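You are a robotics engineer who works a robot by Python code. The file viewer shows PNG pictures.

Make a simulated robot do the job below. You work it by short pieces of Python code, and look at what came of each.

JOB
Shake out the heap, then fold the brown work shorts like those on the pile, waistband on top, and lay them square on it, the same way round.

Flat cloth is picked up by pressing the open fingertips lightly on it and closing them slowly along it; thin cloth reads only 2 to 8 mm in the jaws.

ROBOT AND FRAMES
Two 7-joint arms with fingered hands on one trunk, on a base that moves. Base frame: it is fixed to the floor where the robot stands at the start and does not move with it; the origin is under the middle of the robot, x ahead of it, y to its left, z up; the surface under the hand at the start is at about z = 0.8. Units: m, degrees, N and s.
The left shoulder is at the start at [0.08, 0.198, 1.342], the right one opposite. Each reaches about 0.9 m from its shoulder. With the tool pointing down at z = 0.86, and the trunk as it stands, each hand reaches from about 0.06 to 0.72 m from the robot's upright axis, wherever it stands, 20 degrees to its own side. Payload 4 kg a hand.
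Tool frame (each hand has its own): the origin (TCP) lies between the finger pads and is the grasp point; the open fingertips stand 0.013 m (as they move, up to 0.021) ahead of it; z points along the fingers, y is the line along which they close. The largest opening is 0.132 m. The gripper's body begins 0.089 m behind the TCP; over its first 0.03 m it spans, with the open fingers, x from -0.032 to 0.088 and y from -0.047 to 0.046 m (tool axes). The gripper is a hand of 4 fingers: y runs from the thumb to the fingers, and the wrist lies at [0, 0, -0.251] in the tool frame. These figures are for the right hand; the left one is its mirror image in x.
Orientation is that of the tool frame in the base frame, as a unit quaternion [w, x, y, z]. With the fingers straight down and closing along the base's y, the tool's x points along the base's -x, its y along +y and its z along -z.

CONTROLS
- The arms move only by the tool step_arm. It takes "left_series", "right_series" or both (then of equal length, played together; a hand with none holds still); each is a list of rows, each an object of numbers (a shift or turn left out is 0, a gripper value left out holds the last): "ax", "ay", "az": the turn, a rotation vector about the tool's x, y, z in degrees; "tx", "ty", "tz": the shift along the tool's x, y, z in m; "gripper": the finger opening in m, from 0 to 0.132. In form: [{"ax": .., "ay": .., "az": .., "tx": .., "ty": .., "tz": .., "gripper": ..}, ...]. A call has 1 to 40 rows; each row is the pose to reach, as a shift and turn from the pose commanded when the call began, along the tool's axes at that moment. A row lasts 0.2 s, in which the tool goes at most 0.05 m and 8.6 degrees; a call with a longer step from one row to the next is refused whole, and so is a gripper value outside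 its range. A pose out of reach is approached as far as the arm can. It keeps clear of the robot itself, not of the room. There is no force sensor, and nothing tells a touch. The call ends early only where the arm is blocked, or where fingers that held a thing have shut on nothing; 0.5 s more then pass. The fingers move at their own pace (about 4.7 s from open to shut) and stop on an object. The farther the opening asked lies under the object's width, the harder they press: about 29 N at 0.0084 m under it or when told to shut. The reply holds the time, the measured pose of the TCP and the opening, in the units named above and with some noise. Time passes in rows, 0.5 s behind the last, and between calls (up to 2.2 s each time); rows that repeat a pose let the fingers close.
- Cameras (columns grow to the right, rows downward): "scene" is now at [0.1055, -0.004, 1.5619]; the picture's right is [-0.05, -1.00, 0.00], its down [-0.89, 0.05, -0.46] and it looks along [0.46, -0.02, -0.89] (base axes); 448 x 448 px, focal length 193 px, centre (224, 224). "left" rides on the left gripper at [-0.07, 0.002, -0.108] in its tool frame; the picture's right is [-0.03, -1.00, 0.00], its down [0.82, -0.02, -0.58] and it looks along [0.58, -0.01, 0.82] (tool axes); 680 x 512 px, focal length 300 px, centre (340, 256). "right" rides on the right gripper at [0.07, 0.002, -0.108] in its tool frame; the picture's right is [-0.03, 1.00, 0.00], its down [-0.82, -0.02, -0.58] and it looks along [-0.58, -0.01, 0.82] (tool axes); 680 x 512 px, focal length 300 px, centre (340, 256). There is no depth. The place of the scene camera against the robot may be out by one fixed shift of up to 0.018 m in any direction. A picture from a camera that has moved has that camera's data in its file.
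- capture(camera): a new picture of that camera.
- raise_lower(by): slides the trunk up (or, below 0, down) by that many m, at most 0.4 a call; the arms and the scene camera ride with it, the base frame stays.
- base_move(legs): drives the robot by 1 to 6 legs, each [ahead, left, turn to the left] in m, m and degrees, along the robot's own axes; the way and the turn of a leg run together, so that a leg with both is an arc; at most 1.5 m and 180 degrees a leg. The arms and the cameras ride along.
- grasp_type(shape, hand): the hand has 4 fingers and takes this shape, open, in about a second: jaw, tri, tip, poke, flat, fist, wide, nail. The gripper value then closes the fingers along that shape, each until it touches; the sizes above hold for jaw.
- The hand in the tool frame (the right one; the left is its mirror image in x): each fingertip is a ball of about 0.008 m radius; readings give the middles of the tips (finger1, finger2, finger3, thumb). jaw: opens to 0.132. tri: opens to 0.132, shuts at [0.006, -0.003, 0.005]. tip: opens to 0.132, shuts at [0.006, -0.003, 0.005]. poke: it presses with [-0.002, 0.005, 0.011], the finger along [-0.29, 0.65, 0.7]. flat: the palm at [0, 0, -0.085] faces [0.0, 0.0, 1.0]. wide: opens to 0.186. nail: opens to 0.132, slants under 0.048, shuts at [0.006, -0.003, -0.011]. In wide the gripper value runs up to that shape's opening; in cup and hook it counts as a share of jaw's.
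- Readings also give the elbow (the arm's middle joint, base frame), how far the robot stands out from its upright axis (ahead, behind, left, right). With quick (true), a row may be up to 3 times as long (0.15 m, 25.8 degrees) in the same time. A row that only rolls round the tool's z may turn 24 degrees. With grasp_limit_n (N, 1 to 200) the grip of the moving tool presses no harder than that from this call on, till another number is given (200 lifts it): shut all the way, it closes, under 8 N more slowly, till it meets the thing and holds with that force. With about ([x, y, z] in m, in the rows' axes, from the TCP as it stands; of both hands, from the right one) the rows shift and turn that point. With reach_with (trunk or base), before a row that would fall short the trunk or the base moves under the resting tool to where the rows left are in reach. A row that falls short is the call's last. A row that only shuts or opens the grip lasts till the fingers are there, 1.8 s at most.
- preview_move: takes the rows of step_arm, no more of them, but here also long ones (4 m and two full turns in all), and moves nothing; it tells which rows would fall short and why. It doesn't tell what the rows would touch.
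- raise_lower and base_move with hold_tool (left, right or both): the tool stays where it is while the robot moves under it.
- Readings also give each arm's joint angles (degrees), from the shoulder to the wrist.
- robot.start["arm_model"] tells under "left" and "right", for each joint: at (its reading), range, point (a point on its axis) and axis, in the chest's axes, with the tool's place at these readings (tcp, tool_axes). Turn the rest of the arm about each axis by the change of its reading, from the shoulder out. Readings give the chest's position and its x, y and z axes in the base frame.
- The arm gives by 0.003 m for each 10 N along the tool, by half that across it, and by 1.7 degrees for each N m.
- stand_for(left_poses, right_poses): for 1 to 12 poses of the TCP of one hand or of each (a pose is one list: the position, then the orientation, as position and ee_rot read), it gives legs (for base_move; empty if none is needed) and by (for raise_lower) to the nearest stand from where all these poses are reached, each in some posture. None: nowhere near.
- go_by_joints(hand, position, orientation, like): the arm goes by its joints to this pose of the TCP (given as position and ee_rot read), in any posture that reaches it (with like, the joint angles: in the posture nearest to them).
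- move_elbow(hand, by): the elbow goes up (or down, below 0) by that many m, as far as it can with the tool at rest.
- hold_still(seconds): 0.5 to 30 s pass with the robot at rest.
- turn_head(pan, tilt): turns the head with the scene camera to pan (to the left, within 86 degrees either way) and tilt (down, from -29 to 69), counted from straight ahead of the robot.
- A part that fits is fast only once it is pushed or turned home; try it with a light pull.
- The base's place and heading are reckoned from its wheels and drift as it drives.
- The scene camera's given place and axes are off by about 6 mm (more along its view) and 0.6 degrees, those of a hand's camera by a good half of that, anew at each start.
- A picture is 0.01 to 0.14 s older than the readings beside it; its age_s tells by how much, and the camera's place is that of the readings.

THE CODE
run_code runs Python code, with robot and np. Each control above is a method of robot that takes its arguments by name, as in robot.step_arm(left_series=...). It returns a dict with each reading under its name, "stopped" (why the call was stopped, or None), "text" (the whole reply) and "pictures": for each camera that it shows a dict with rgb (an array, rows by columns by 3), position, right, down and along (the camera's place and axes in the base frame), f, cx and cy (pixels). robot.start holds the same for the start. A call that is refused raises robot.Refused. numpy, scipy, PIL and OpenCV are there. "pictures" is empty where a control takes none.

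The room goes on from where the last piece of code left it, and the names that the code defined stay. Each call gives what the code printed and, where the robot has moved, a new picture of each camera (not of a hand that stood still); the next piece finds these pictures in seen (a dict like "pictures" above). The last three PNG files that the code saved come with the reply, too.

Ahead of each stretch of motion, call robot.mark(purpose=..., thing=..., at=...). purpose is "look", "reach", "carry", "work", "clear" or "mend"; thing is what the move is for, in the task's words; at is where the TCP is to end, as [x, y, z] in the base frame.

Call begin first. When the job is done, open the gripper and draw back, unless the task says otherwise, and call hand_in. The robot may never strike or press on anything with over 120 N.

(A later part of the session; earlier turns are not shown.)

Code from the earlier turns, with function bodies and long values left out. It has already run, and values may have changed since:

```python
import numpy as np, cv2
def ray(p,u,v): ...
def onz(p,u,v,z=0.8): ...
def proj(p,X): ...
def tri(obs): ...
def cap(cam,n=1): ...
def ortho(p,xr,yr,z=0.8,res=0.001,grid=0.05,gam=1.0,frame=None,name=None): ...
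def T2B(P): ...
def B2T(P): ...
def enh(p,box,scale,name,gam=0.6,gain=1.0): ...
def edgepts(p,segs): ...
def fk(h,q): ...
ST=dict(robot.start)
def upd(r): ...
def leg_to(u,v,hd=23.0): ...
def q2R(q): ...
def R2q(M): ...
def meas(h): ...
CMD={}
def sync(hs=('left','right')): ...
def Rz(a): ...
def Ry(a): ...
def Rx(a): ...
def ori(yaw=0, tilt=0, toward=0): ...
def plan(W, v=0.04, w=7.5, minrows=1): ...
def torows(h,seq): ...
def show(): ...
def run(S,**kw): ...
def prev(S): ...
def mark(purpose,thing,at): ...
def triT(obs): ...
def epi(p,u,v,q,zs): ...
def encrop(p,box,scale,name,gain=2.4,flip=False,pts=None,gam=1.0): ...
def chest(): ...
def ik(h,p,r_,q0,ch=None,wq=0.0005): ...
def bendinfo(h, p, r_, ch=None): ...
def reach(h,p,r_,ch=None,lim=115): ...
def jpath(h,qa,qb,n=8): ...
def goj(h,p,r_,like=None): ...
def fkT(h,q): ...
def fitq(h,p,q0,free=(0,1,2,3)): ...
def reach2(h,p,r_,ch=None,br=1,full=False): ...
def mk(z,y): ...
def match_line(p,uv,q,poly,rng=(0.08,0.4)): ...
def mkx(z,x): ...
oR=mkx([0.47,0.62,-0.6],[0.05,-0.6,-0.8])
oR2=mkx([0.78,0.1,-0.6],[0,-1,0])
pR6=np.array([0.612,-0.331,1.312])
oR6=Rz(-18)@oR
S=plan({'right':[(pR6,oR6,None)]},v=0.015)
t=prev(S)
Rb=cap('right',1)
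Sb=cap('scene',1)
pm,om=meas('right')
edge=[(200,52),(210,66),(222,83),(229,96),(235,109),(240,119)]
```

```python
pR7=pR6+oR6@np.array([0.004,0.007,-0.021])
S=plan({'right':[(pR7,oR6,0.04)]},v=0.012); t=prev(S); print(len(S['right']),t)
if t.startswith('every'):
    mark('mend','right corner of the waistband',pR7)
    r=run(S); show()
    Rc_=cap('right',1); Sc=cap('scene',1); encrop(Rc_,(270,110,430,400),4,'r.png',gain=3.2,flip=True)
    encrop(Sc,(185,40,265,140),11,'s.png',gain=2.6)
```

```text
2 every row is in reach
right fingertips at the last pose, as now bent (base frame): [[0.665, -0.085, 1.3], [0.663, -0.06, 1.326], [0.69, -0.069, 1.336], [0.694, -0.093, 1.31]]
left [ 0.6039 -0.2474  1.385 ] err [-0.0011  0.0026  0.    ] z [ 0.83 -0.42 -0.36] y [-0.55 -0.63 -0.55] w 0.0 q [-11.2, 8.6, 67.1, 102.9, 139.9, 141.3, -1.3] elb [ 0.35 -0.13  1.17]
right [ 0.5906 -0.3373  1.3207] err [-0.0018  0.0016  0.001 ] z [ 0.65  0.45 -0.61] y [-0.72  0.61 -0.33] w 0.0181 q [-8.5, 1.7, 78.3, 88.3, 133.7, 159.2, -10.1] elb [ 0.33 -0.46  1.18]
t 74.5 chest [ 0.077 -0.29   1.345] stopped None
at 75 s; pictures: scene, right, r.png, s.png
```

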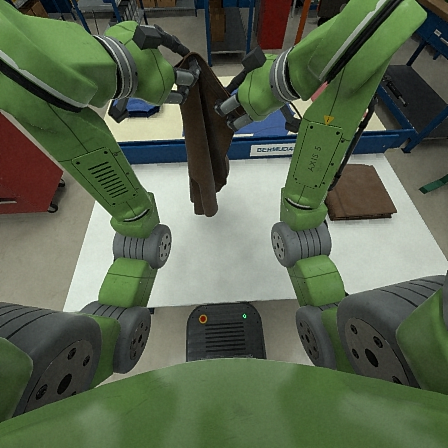

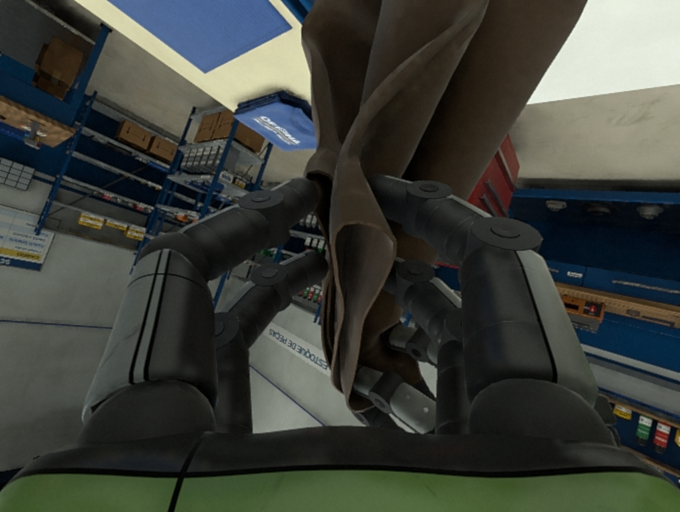

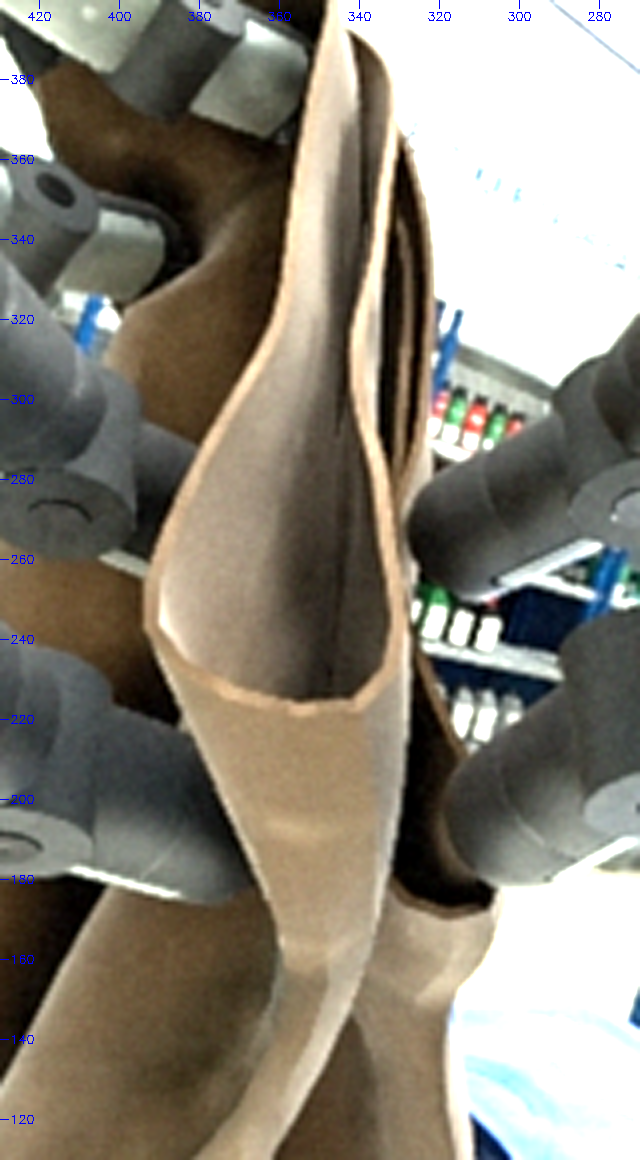

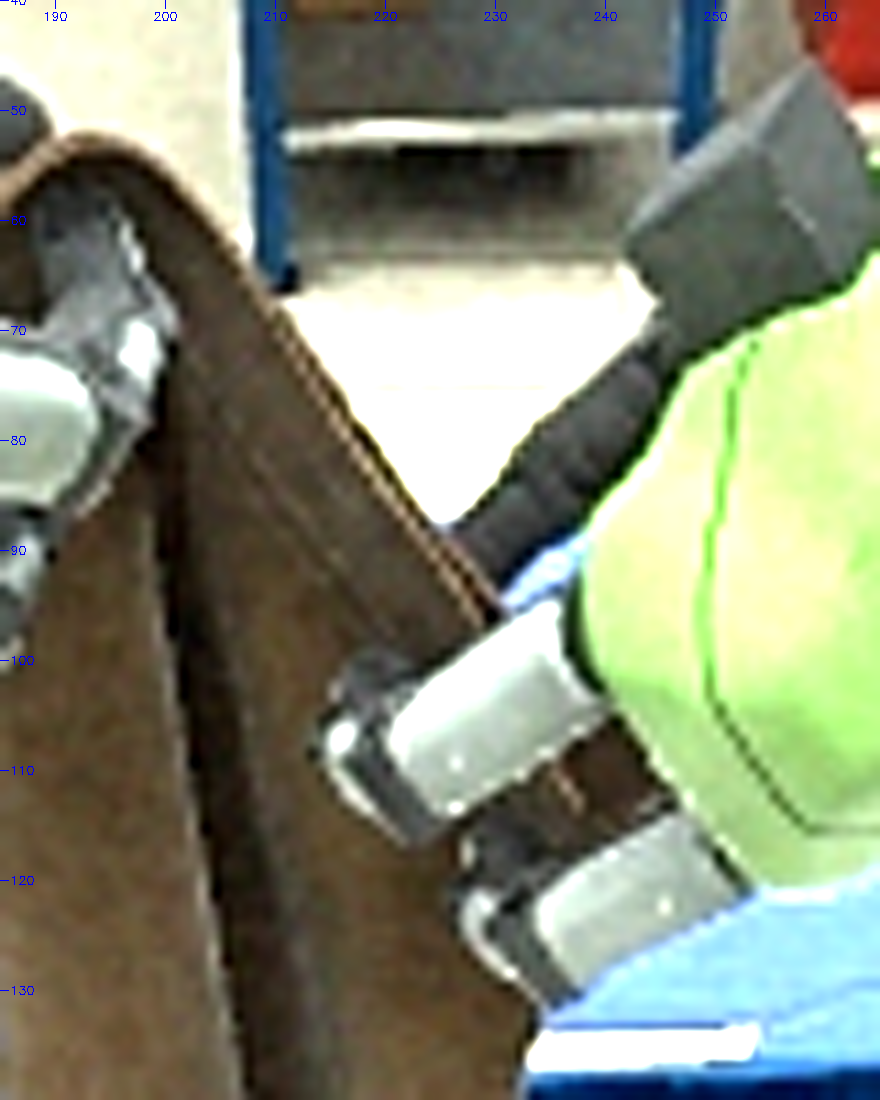

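```python
print(ST['right_fingertips'],ST['right_width']); print(r['text'][:300])
Rc_=cap('right',1); Sc=cap('scene',1); Lc=cap('left',1); encrop(Rc_,(230,110,470,400),4,'r.png',gain=3.2,flip=True)
encrop(Lc,(80,80,400,340),3.5,'l.png',gain=3.0,flip=True)
print(robot.preview_move(right_series=[dict(gripper=0.04)])['text'])
```

```text
[[0.0179, 0.0142, 0.0047], [-0.0176, 0.0146, 0.0056], [-0.0184, -0.0146, 0.0034], [0.0181, -0.0174, 0.0047]] 0.0181
clock: 74.5
left_position: [0.6526, 0.0082, 1.385]
left_ee_rot: [-0.157, 0.776, -0.279, 0.544]
left_width: 0.0
left_shape: jaw
left_fingertips: [[-0.0178, 0.0135, 0.0058], [0.0176, 0.0093, 0.0058], [0.0177, -0.0059, 0.0069], [-0.0186, -0.0034, 0.0056]]
left_joint angles: [-11.2, 8.6, 67.1, 102.9, 13
every row is in reach
right fingertips at the last pose, as now bent (base frame): [[0.665, -0.085, 1.3], [0.663, -0.06, 1.326], [0.69, -0.069, 1.336], [0.694, -0.093, 1.31]]
at 79 s; pictures: scene, r.png, l.png
```

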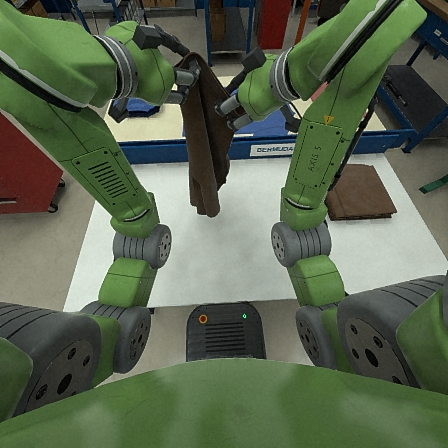

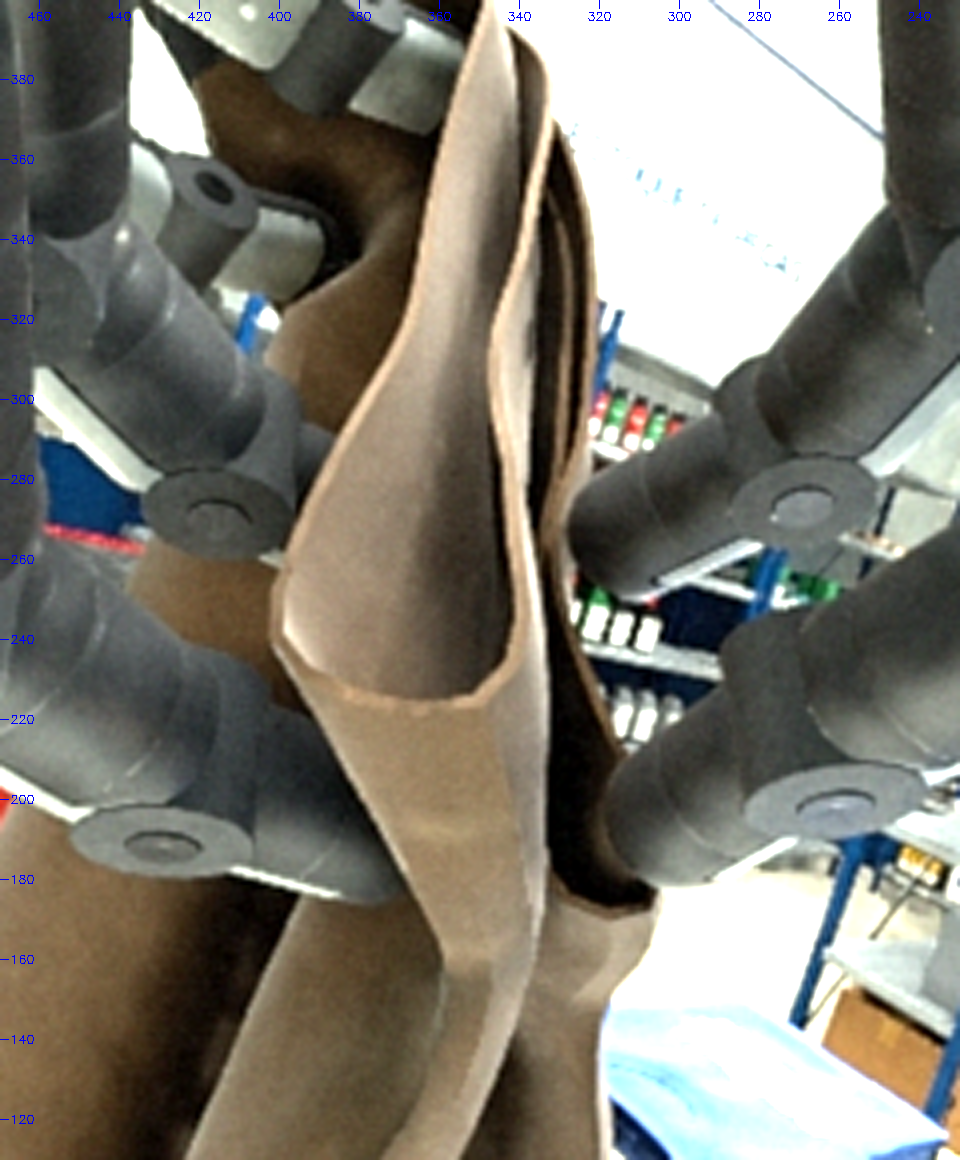

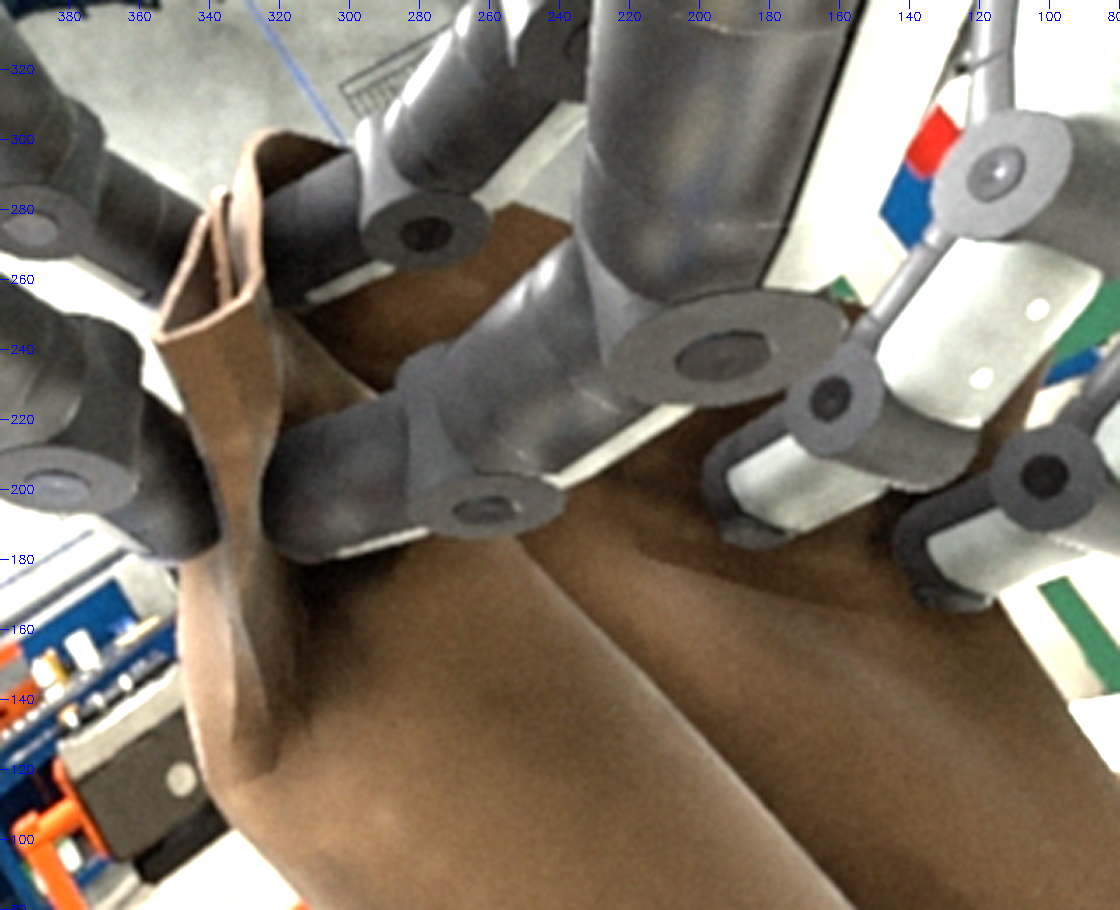

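```python
mark('mend','right corner of the waistband',pR7)
r=run({'right':[(pR7,oR6,0.06)]}); show(); print(ST['right_fingertips'])
Rc_=cap('right',1); Sc=cap('scene',1); encrop(Rc_,(230,110,470,400),4,'r.png',gain=3.2,flip=True)
```

```text
left [ 0.6033 -0.2475  1.3855] err [-0.0017  0.0025  0.0005] z [ 0.83 -0.42 -0.36] y [-0.55 -0.63 -0.55] w 0.0 q [-11.2, 8.5, 67.1, 102.9, 139.9, 141.3, -1.3] elb [ 0.35 -0.13  1.17]
right [ 0.5903 -0.3372  1.3209] err [-0.0021  0.0016  0.0012] z [ 0.65  0.45 -0.61] y [-0.72  0.61 -0.33] w 0.0594 q [-8.5, 1.7, 78.3, 88.3, 133.7, 159.2, -10.1] elb [ 0.33 -0.46  1.18]
t 80.3 chest [ 0.077 -0.29   1.345] stopped None
[[0.0179, 0.0378, 0.0051], [-0.0178, 0.0381, 0.0045], [-0.0182, -0.0376, 0.0047], [0.0186, -0.0364, 0.0055]]
at 81 s; pictures: scene, right, r.png
```

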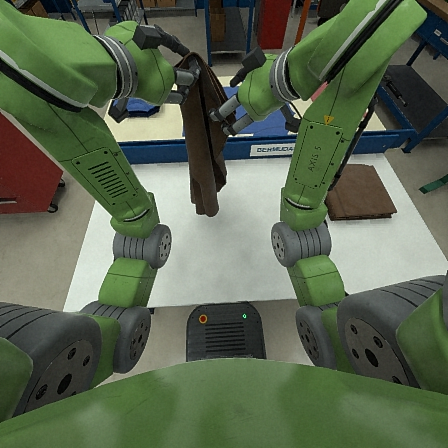

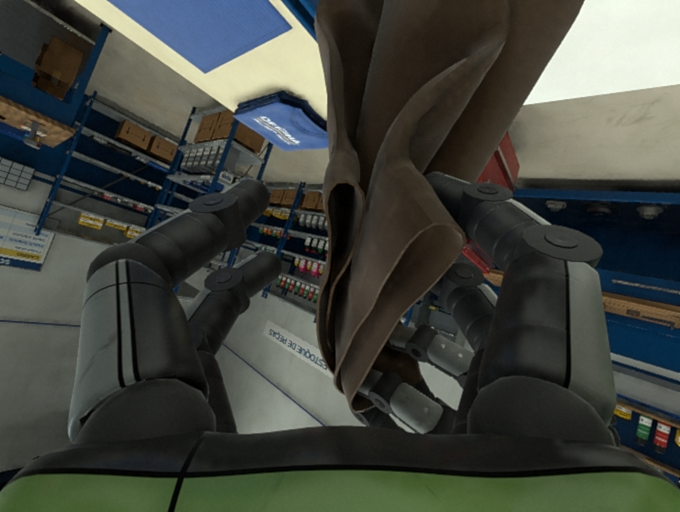

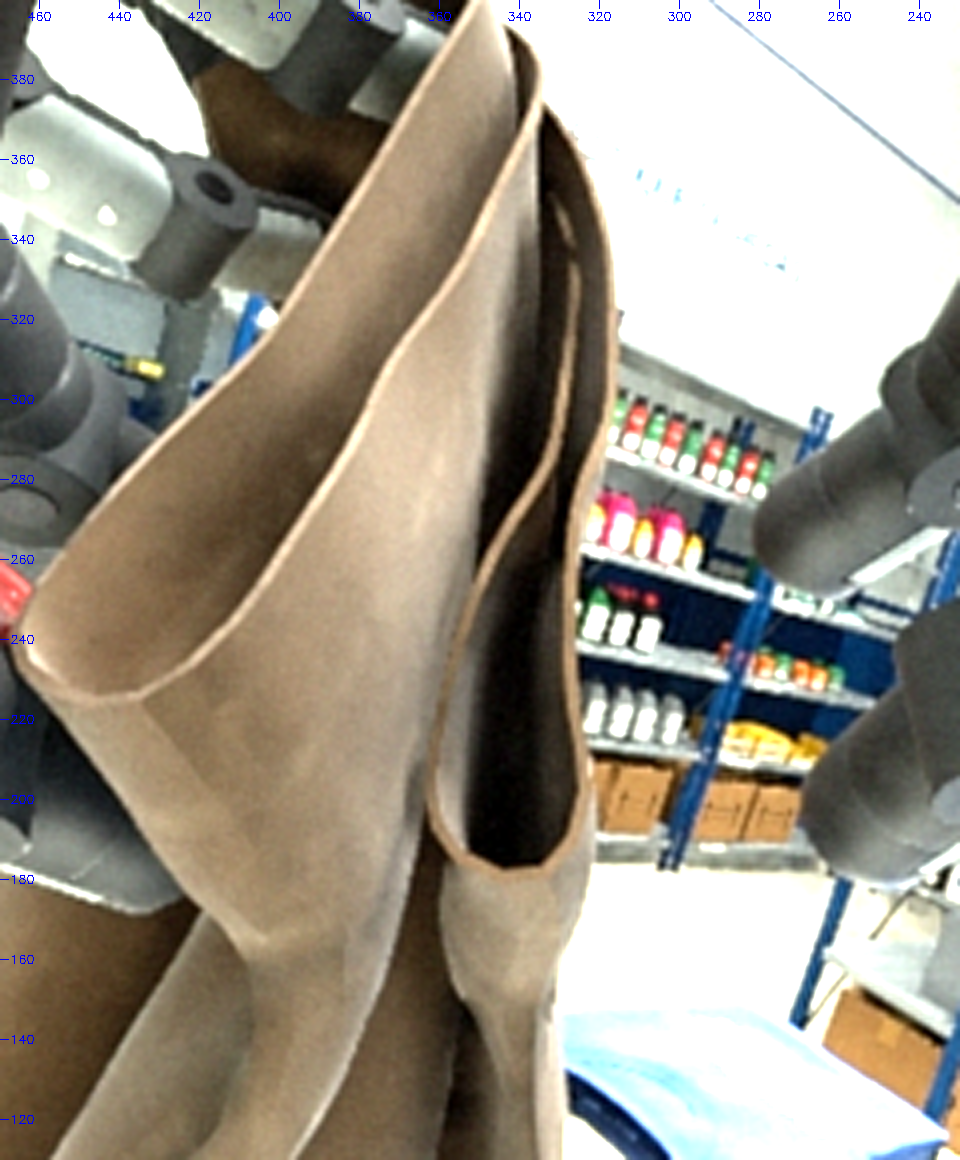

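```python
Rc_=cap('right',1); Sc=cap('scene',1); encrop(Rc_,(270,110,490,400),4,'r.png',gain=3.2,flip=True)
encrop(Sc,(185,40,265,140),11,'s.png',gain=2.6)
```

```text
at 82 s; pictures: r.png, s.png
```

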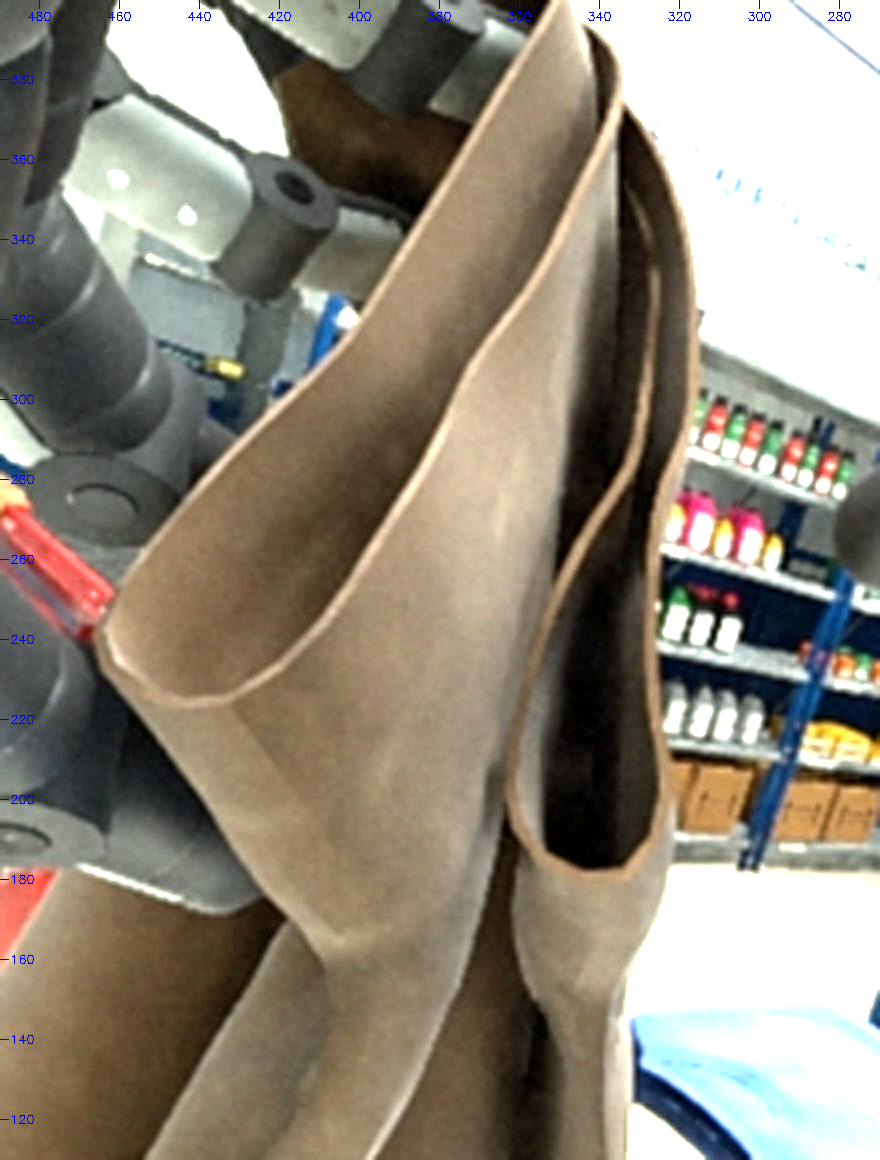

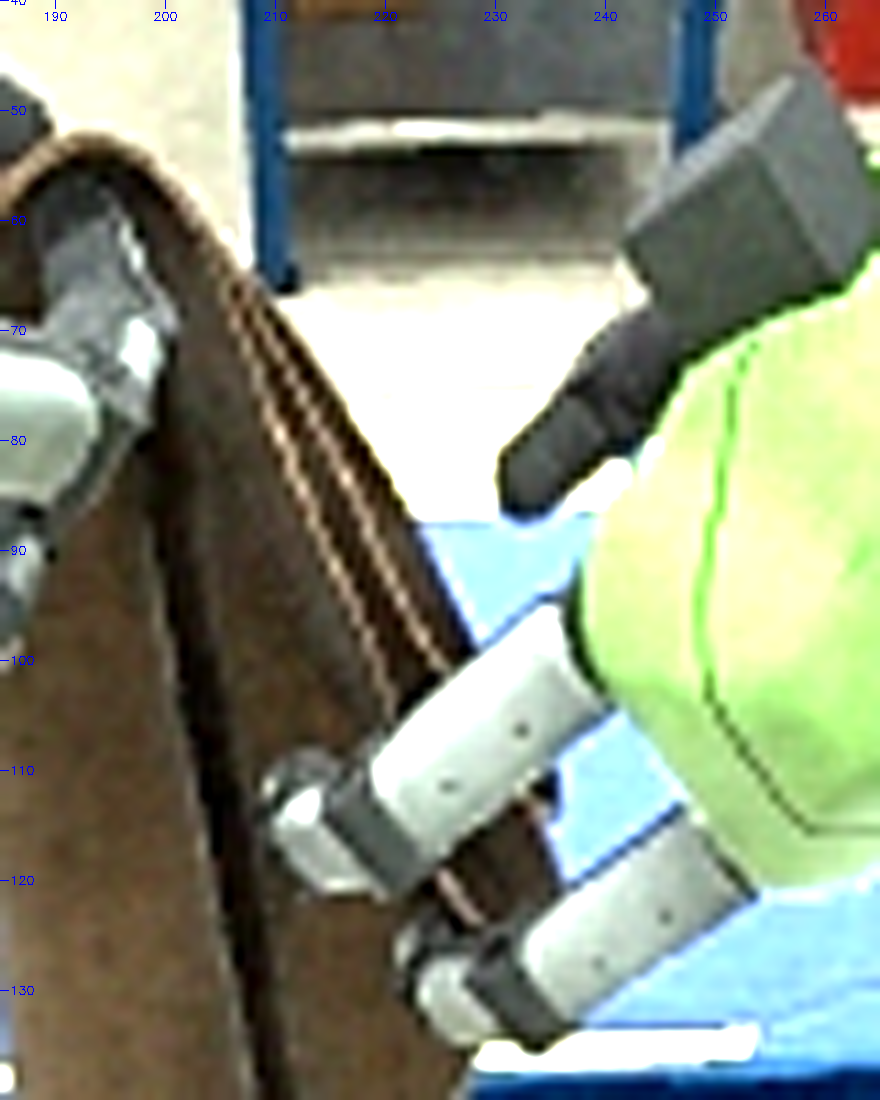

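```python
pm,om=meas('right')
for t_ in ST['right_fingertips']: print('tip',t_,np.round(proj(Sc,T2B(pm+om@np.array(t_))),1),np.round(proj(Rc_,T2B(pm+om@np.array(t_))),1))
Ao=[(206,68),(212,84),(218,97),(221,106),(226,120),(229,124)];Ai=[(208,67),(216,82),(221,93),(226,102),(233,113),(237,121)];Bo=[(208,66),(218,79),(224,89),(229,99),(236,111),(237,114)]
for nm,pl,uvs in (('Ao',Ao,[(380,350),(402,315),(440,280),(463,245)]),('Ai',Ai,[(350,342),(373,308),(390,275),(415,237)]),('Bo',Bo,[(318,340),(318,295),(326,260),(323,215),(326,190)])):
    for uv in uvs:
        X,e=match_line(Rc_,uv,Sc,pl,rng=(0.05,0.22)); print(nm,uv,X,e,'tool',np.round(om.T@(X-pm),3))
```

```text
tip [0.0179, 0.0378, 0.0051] [226.3 124.4] [432.4 199.7]
tip [-0.0178, 0.0381, 0.0045] [214.9 110.9] [422.  269.8]
tip [-0.0182, -0.0376, 0.0047] [235.4  81.8] [263.5 273.3]
tip [0.0186, -0.0364, 0.0055] [245.5  97.6] [251.3 202. ]
Ao (380, 350) [ 0.5798 -0.2981  1.3618] 0.0 tool [-0.053  0.018 -0.014]
Ao (402, 315) [ 0.5681 -0.3091  1.3414] 0.0 tool [-0.028  0.026 -0.014]
Ao (440, 280) [ 0.5522 -0.3176  1.3231] 0.0 tool [-0.006  0.039 -0.017]
Ao (463, 245) [ 0.5444 -0.3252  1.3096] 0.0 tool [ 0.01   0.044 -0.018]
Ai (350, 342) [ 0.5954 -0.3024  1.364 ] 0.0 tool [-0.055  0.003 -0.007]
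Ai (373, 308) [ 0.5787 -0.3167  1.3425] 0.0 tool [-0.026  0.014 -0.011]
Ai (390, 275) [ 0.5675 -0.3291  1.3272] 0.0 tool [-0.005  0.019 -0.015]
Ai (415, 237) [ 0.555  -0.3408  1.3132] 0.0 tool [ 0.016  0.026 -0.02 ]
Bo (318, 340) [ 0.6253 -0.2928  1.3737] 1.1 tool [-0.075 -0.016  0.011]
Bo (318, 295) [ 0.616  -0.3146  1.3465] 0.0 tool [-0.039 -0.013  0.011]
Bo (326, 260) [ 0.6052 -0.328   1.3281] 0.0 tool [-0.015 -0.008  0.01 ]
Bo (323, 215) [ 0.6053 -0.339   1.3091] 0.0 tool [ 0.006 -0.008  0.016]
Bo (326, 190) [ 0.6008 -0.346   1.2997] 0.0 tool [ 0.019 -0.006  0.016]
at 82 s; pictures: none, as the robot has not moved
```

```python
seq=[(pR7+oR6@np.array([0,0.002,-0.007]),oR6,0.06),(pR7+oR6@np.array([0,0.004,-0.013]),oR6,0.055)]
for s in np.linspace(0.1,1,10): seq.append((pR7+oR6@np.array([0,0.004+0.028*s,-0.013]),oR6,max(0.055*(1-s),0)))
seq.append(seq[-1])
S={'right':seq}; t=prev(S); print(t)
if t.startswith('every'):
    mark('mend','right corner of the waistband',seq[-1][0])
    r=run(S); show(); print(ST['right_fingertips'])
    Rc_=cap('right',1); encrop(Rc_,(230,110,470,400),4,'r.png',gain=3.2,flip=True)
```

```text
every row is in reach
right fingertips at the last pose, as now bent (base frame): [[0.609, -0.078, 1.29], [0.608, -0.053, 1.316], [0.676, -0.074, 1.341], [0.678, -0.099, 1.314]]
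left [ 0.6033 -0.2475  1.3853] err [-0.0017  0.0025  0.0003] z [ 0.83 -0.42 -0.36] y [-0.55 -0.63 -0.55] w 0.0 q [-11.2, 8.6, 67.1, 102.9, 139.9, 141.3, -1.4] elb [ 0.35 -0.13  1.17]
right [ 0.5588 -0.3239  1.3187] err [-0.0019  0.0014  0.0014] z [ 0.65  0.45 -0.61] y [-0.72  0.61 -0.33] w 0.0 q [-12.6, -6.3, 84.6, 91.0, 128.1, 161.5, -10.9] elb [ 0.3  -0.46  1.18]
t 85.4 chest [ 0.076 -0.29   1.345] stopped None
[[0.018, 0.0109, 0.0074], [-0.0176, 0.0086, 0.007], [-0.0186, -0.0084, 0.0079], [0.0185, -0.0078, 0.0058]]
at 86 s; pictures: scene, right, r.png
```

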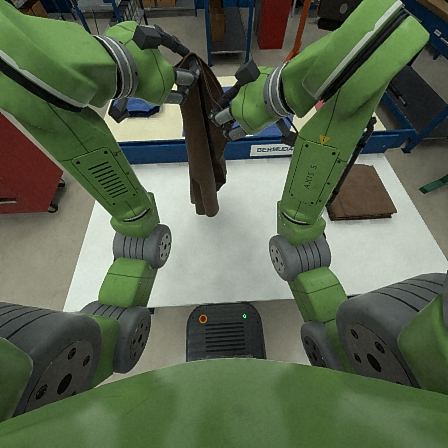

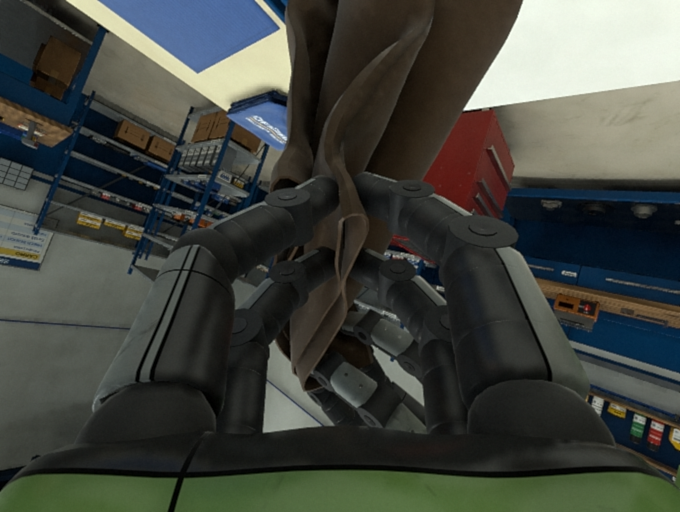

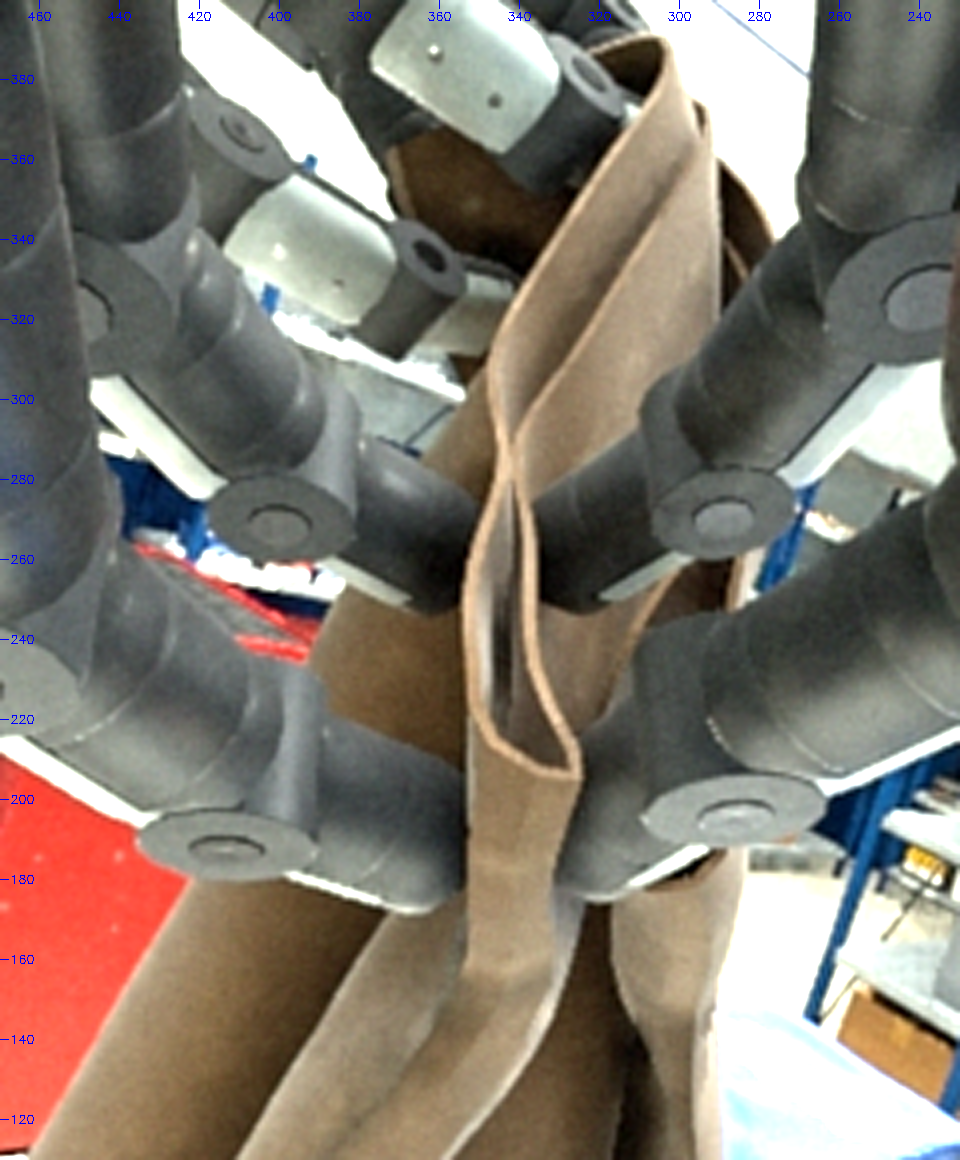

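```python
pL,oL=CMD['left']; pR,oR7=CMD['right']
pR2=np.array([0.62,-0.40,1.37])
oL2=mkx([0.66,-0.33,-0.65],[-0.1,-0.85,0.45]); pL2=np.array([0.52,-0.10,1.15])
print(reach2('left',pL2,oL2,full=True))
S=plan({'left':[(pL-oL[:,2]*0.045+[0,0.035,0],oL,0.075),([0.545,-0.11,1.29],mkx([0.78,-0.33,-0.5],[0,-0.75,0.6]),0.075),(pL2,oL2,0.075)],
        'right':[(pR+[0.005,-0.015,0.003],oR7,None),([0.595,-0.375,1.345],mkx([0.73,0.27,-0.62],[0,-0.9,-0.35]),None),(pR2,oR2,None)]},v=0.035)
t=prev(S); print(len(S['left']),t)
if t.startswith('every'):
    mark('clear','centre fold of the waistband',pL2)
    r=run({'left':[(pL,oL,0.075)]}); print(ST['left_width'],ST['left_fingertips'])
    if ST['left_width']>0.06:
        mark('reach','left corner of the waistband',pL2)
        r=run(S); show()
```

```text
{'m': np.float64(10.4), 'q': [22.0, -16.0, 42.0, 132.0, 154.0, 153.0], 'elbz': np.float64(1.05), 'd': np.float64(0.211)}
11 every row is in reach
left fingertips at the last pose, as now bent (base frame): [[0.507, 0.12, 1.131], [0.52, 0.091, 1.148], [0.53, 0.099, 1.157], [0.517, 0.13, 1.141]]
right fingertips at the last pose, as now bent (base frame): [[0.732, -0.14, 1.359], [0.716, -0.109, 1.362], [0.725, -0.105, 1.374], [0.738, -0.138, 1.372]]
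0.076 [[-0.0178, 0.0469, 0.0052], [0.018, 0.0461, 0.0041], [0.0189, -0.0458, 0.0054], [-0.0193, -0.0458, 0.0048]]
left [ 0.518  -0.0985  1.1509] err [-0.002   0.0015  0.0009] z [ 0.67 -0.33 -0.66] y [-0.74 -0.25 -0.63] w 0.0755 q [22.9, -28.0, 57.5, 123.3, 160.3, 144.1, -45.3] elb [ 0.19 -0.08  1.06]
right [ 0.6175 -0.398   1.3713] err [-0.0025  0.002   0.0013] z [ 0.79  0.1  -0.61] y [-0.61  0.   -0.79] w 0.0 q [-14.2, 3.6, 96.1, 67.5, 110.5, 152.4, -57.9] elb [ 0.32 -0.45  1.24]
t 92.3 chest [ 0.076 -0.29   1.339] stopped None
at 92 s; pictures: scene, right, left
```

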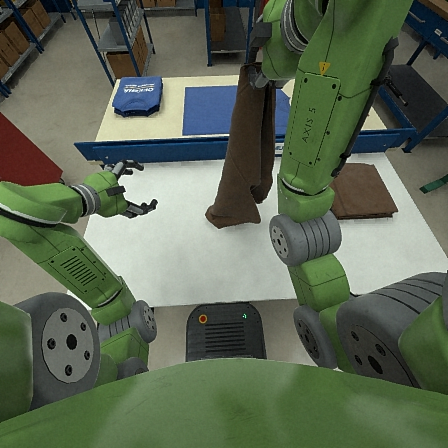

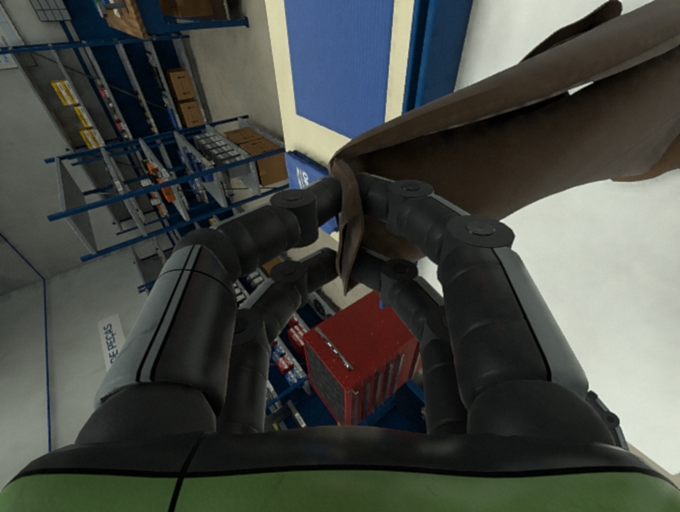

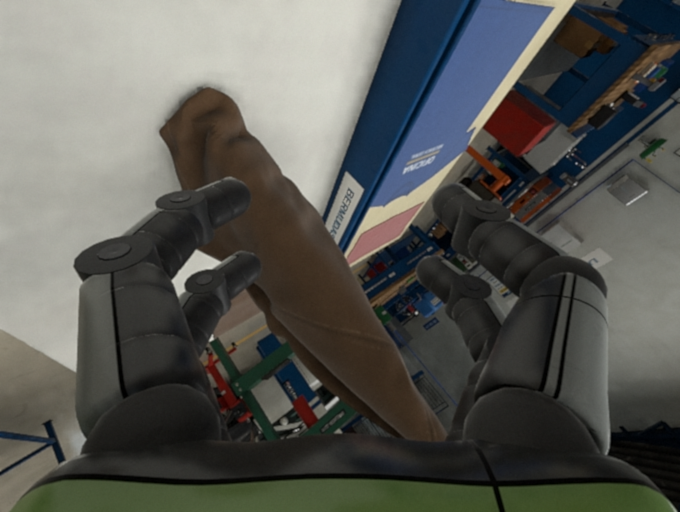

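```python
Sd=cap('scene',3); Rd=cap('right',2); Ld=cap('left',3)
encrop(Sd,(195,50,295,235),6.5,'s.png',gain=3.0)
encrop(Ld,(140,70,470,450),3.2,'l.png',gain=3.0,flip=True)
encrop(Rd,(300,0,680,320),3,'r.png',gain=3.0)
```

```text
at 96 s; pictures: s.png, l.png, r.png
```

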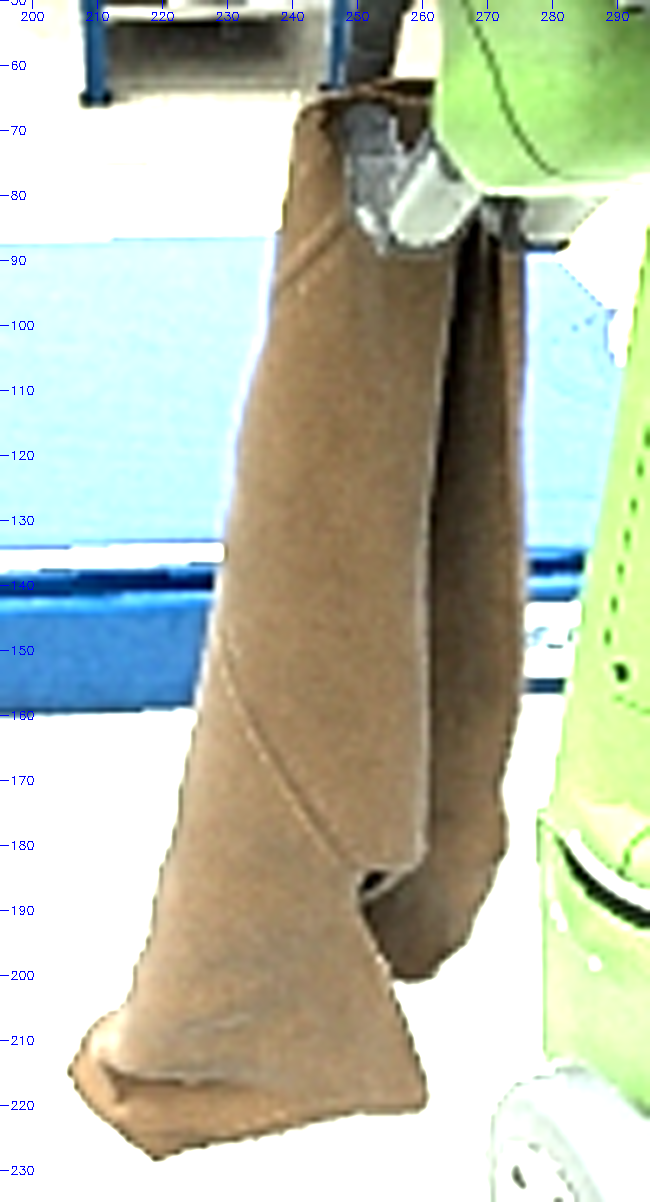

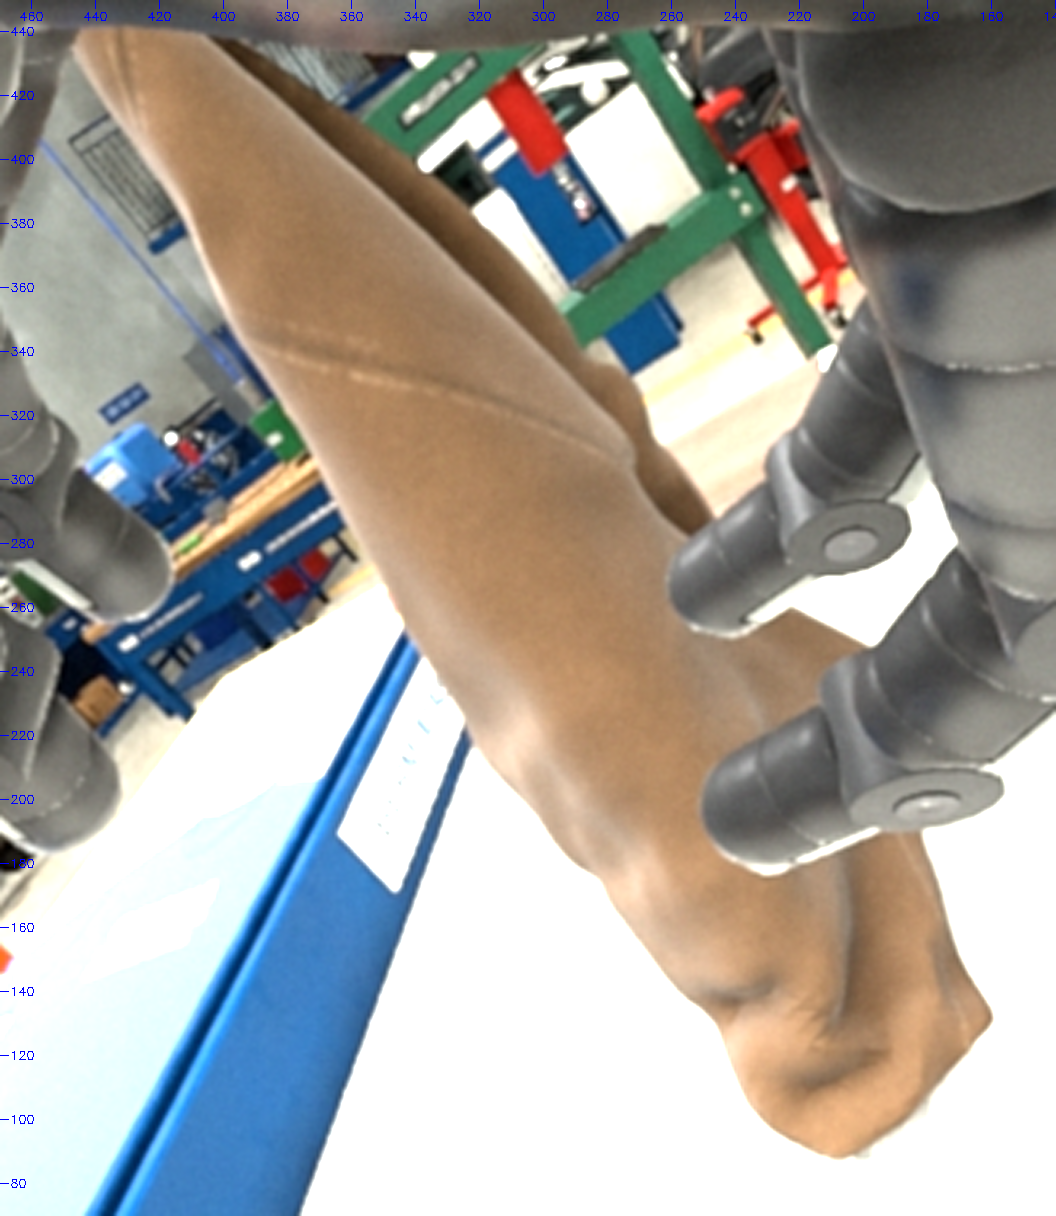

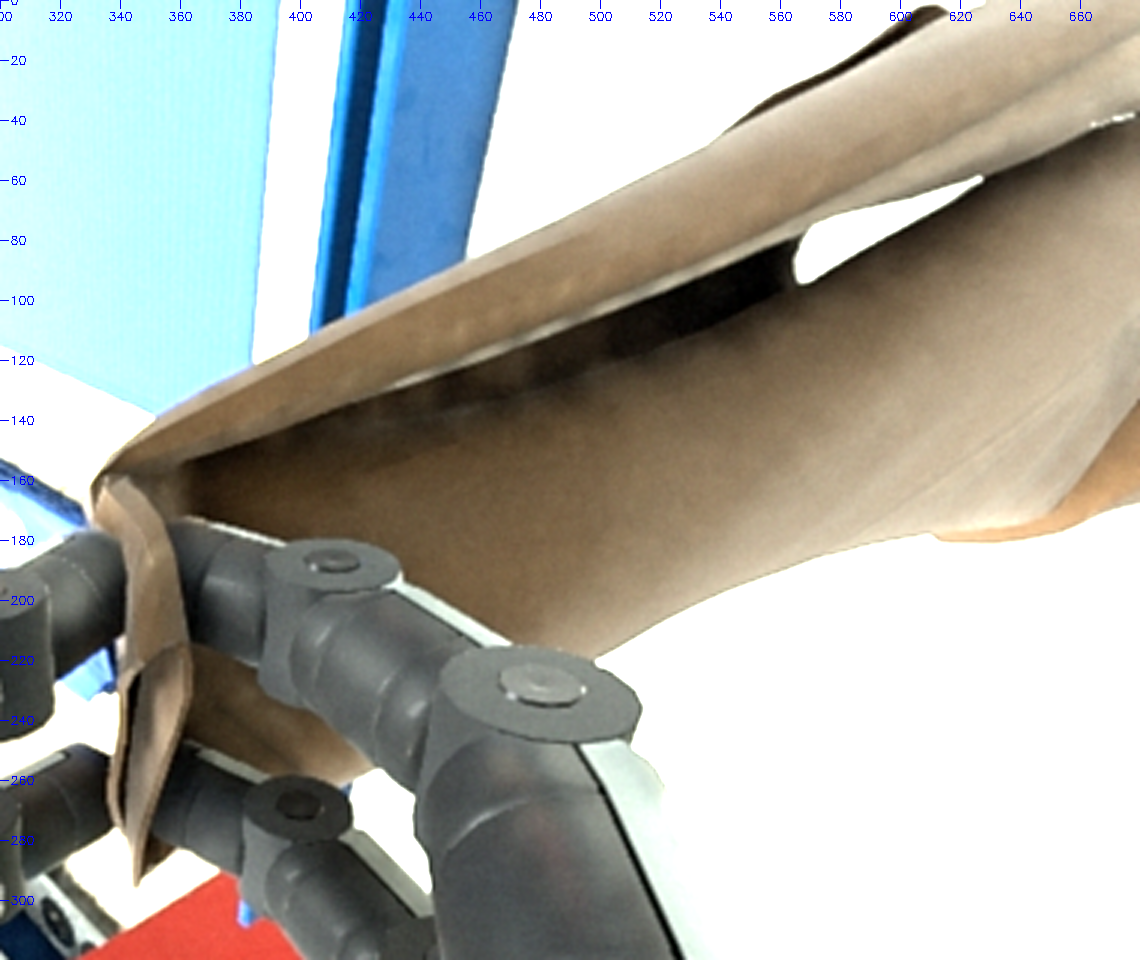

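```python
oR8=mkx([0.87,0.12,-0.48],[0.48,0,0.87]); pR8=np.array([0.64,-0.39,1.45])
print(reach2('right',pR8,oR8,full=True))
S=plan({'right':[(pR8,oR8,None)]},v=0.03); t=prev(S); print(len(S['right']),t)
if t.startswith('every'):
    mark('work','brown work shorts: shake out, bring the second waistband corner round',pR8)
    r=run(S); show()
    Sd=cap('scene',1); Ld=cap('left',1)
    encrop(Sd,(185,10,295,225),5.5,'s.png',gain=3.0)
    encrop(Ld,(140,70,470,450),3.2,'l.png',gain=3.0,flip=True)
```

```text
{'m': np.float64(11.7), 'q': [-15.0, 24.0, 83.0, 68.0, 111.0, 152.0], 'elbz': np.float64(1.27), 'd': np.float64(0.362)}
13 every row is in reach
right fingertips at the last pose, as now bent (base frame): [[0.756, -0.11, 1.464], [0.739, -0.116, 1.432], [0.732, -0.103, 1.433], [0.747, -0.098, 1.465]]
left [ 0.5186 -0.0984  1.1509] err [-0.0014  0.0016  0.0009] z [ 0.67 -0.34 -0.66] y [-0.74 -0.25 -0.63] w 0.0755 q [22.9, -28.0, 57.5, 123.3, 160.3, 144.1, -45.3] elb [ 0.19 -0.08  1.06]
right [ 0.6377 -0.3872  1.4508] err [-0.0023  0.0028  0.0008] z [ 0.87  0.12 -0.48] y [ 0.11 -0.99 -0.06] w 0.0 q [-15.4, 16.6, 96.4, 57.6, 119.2, 140.6, -139.6] elb [ 0.33 -0.44  1.28]
t 101.7 chest [ 0.076 -0.29   1.339] stopped None
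at 102 s; pictures: scene, right, s.png, l.png
```

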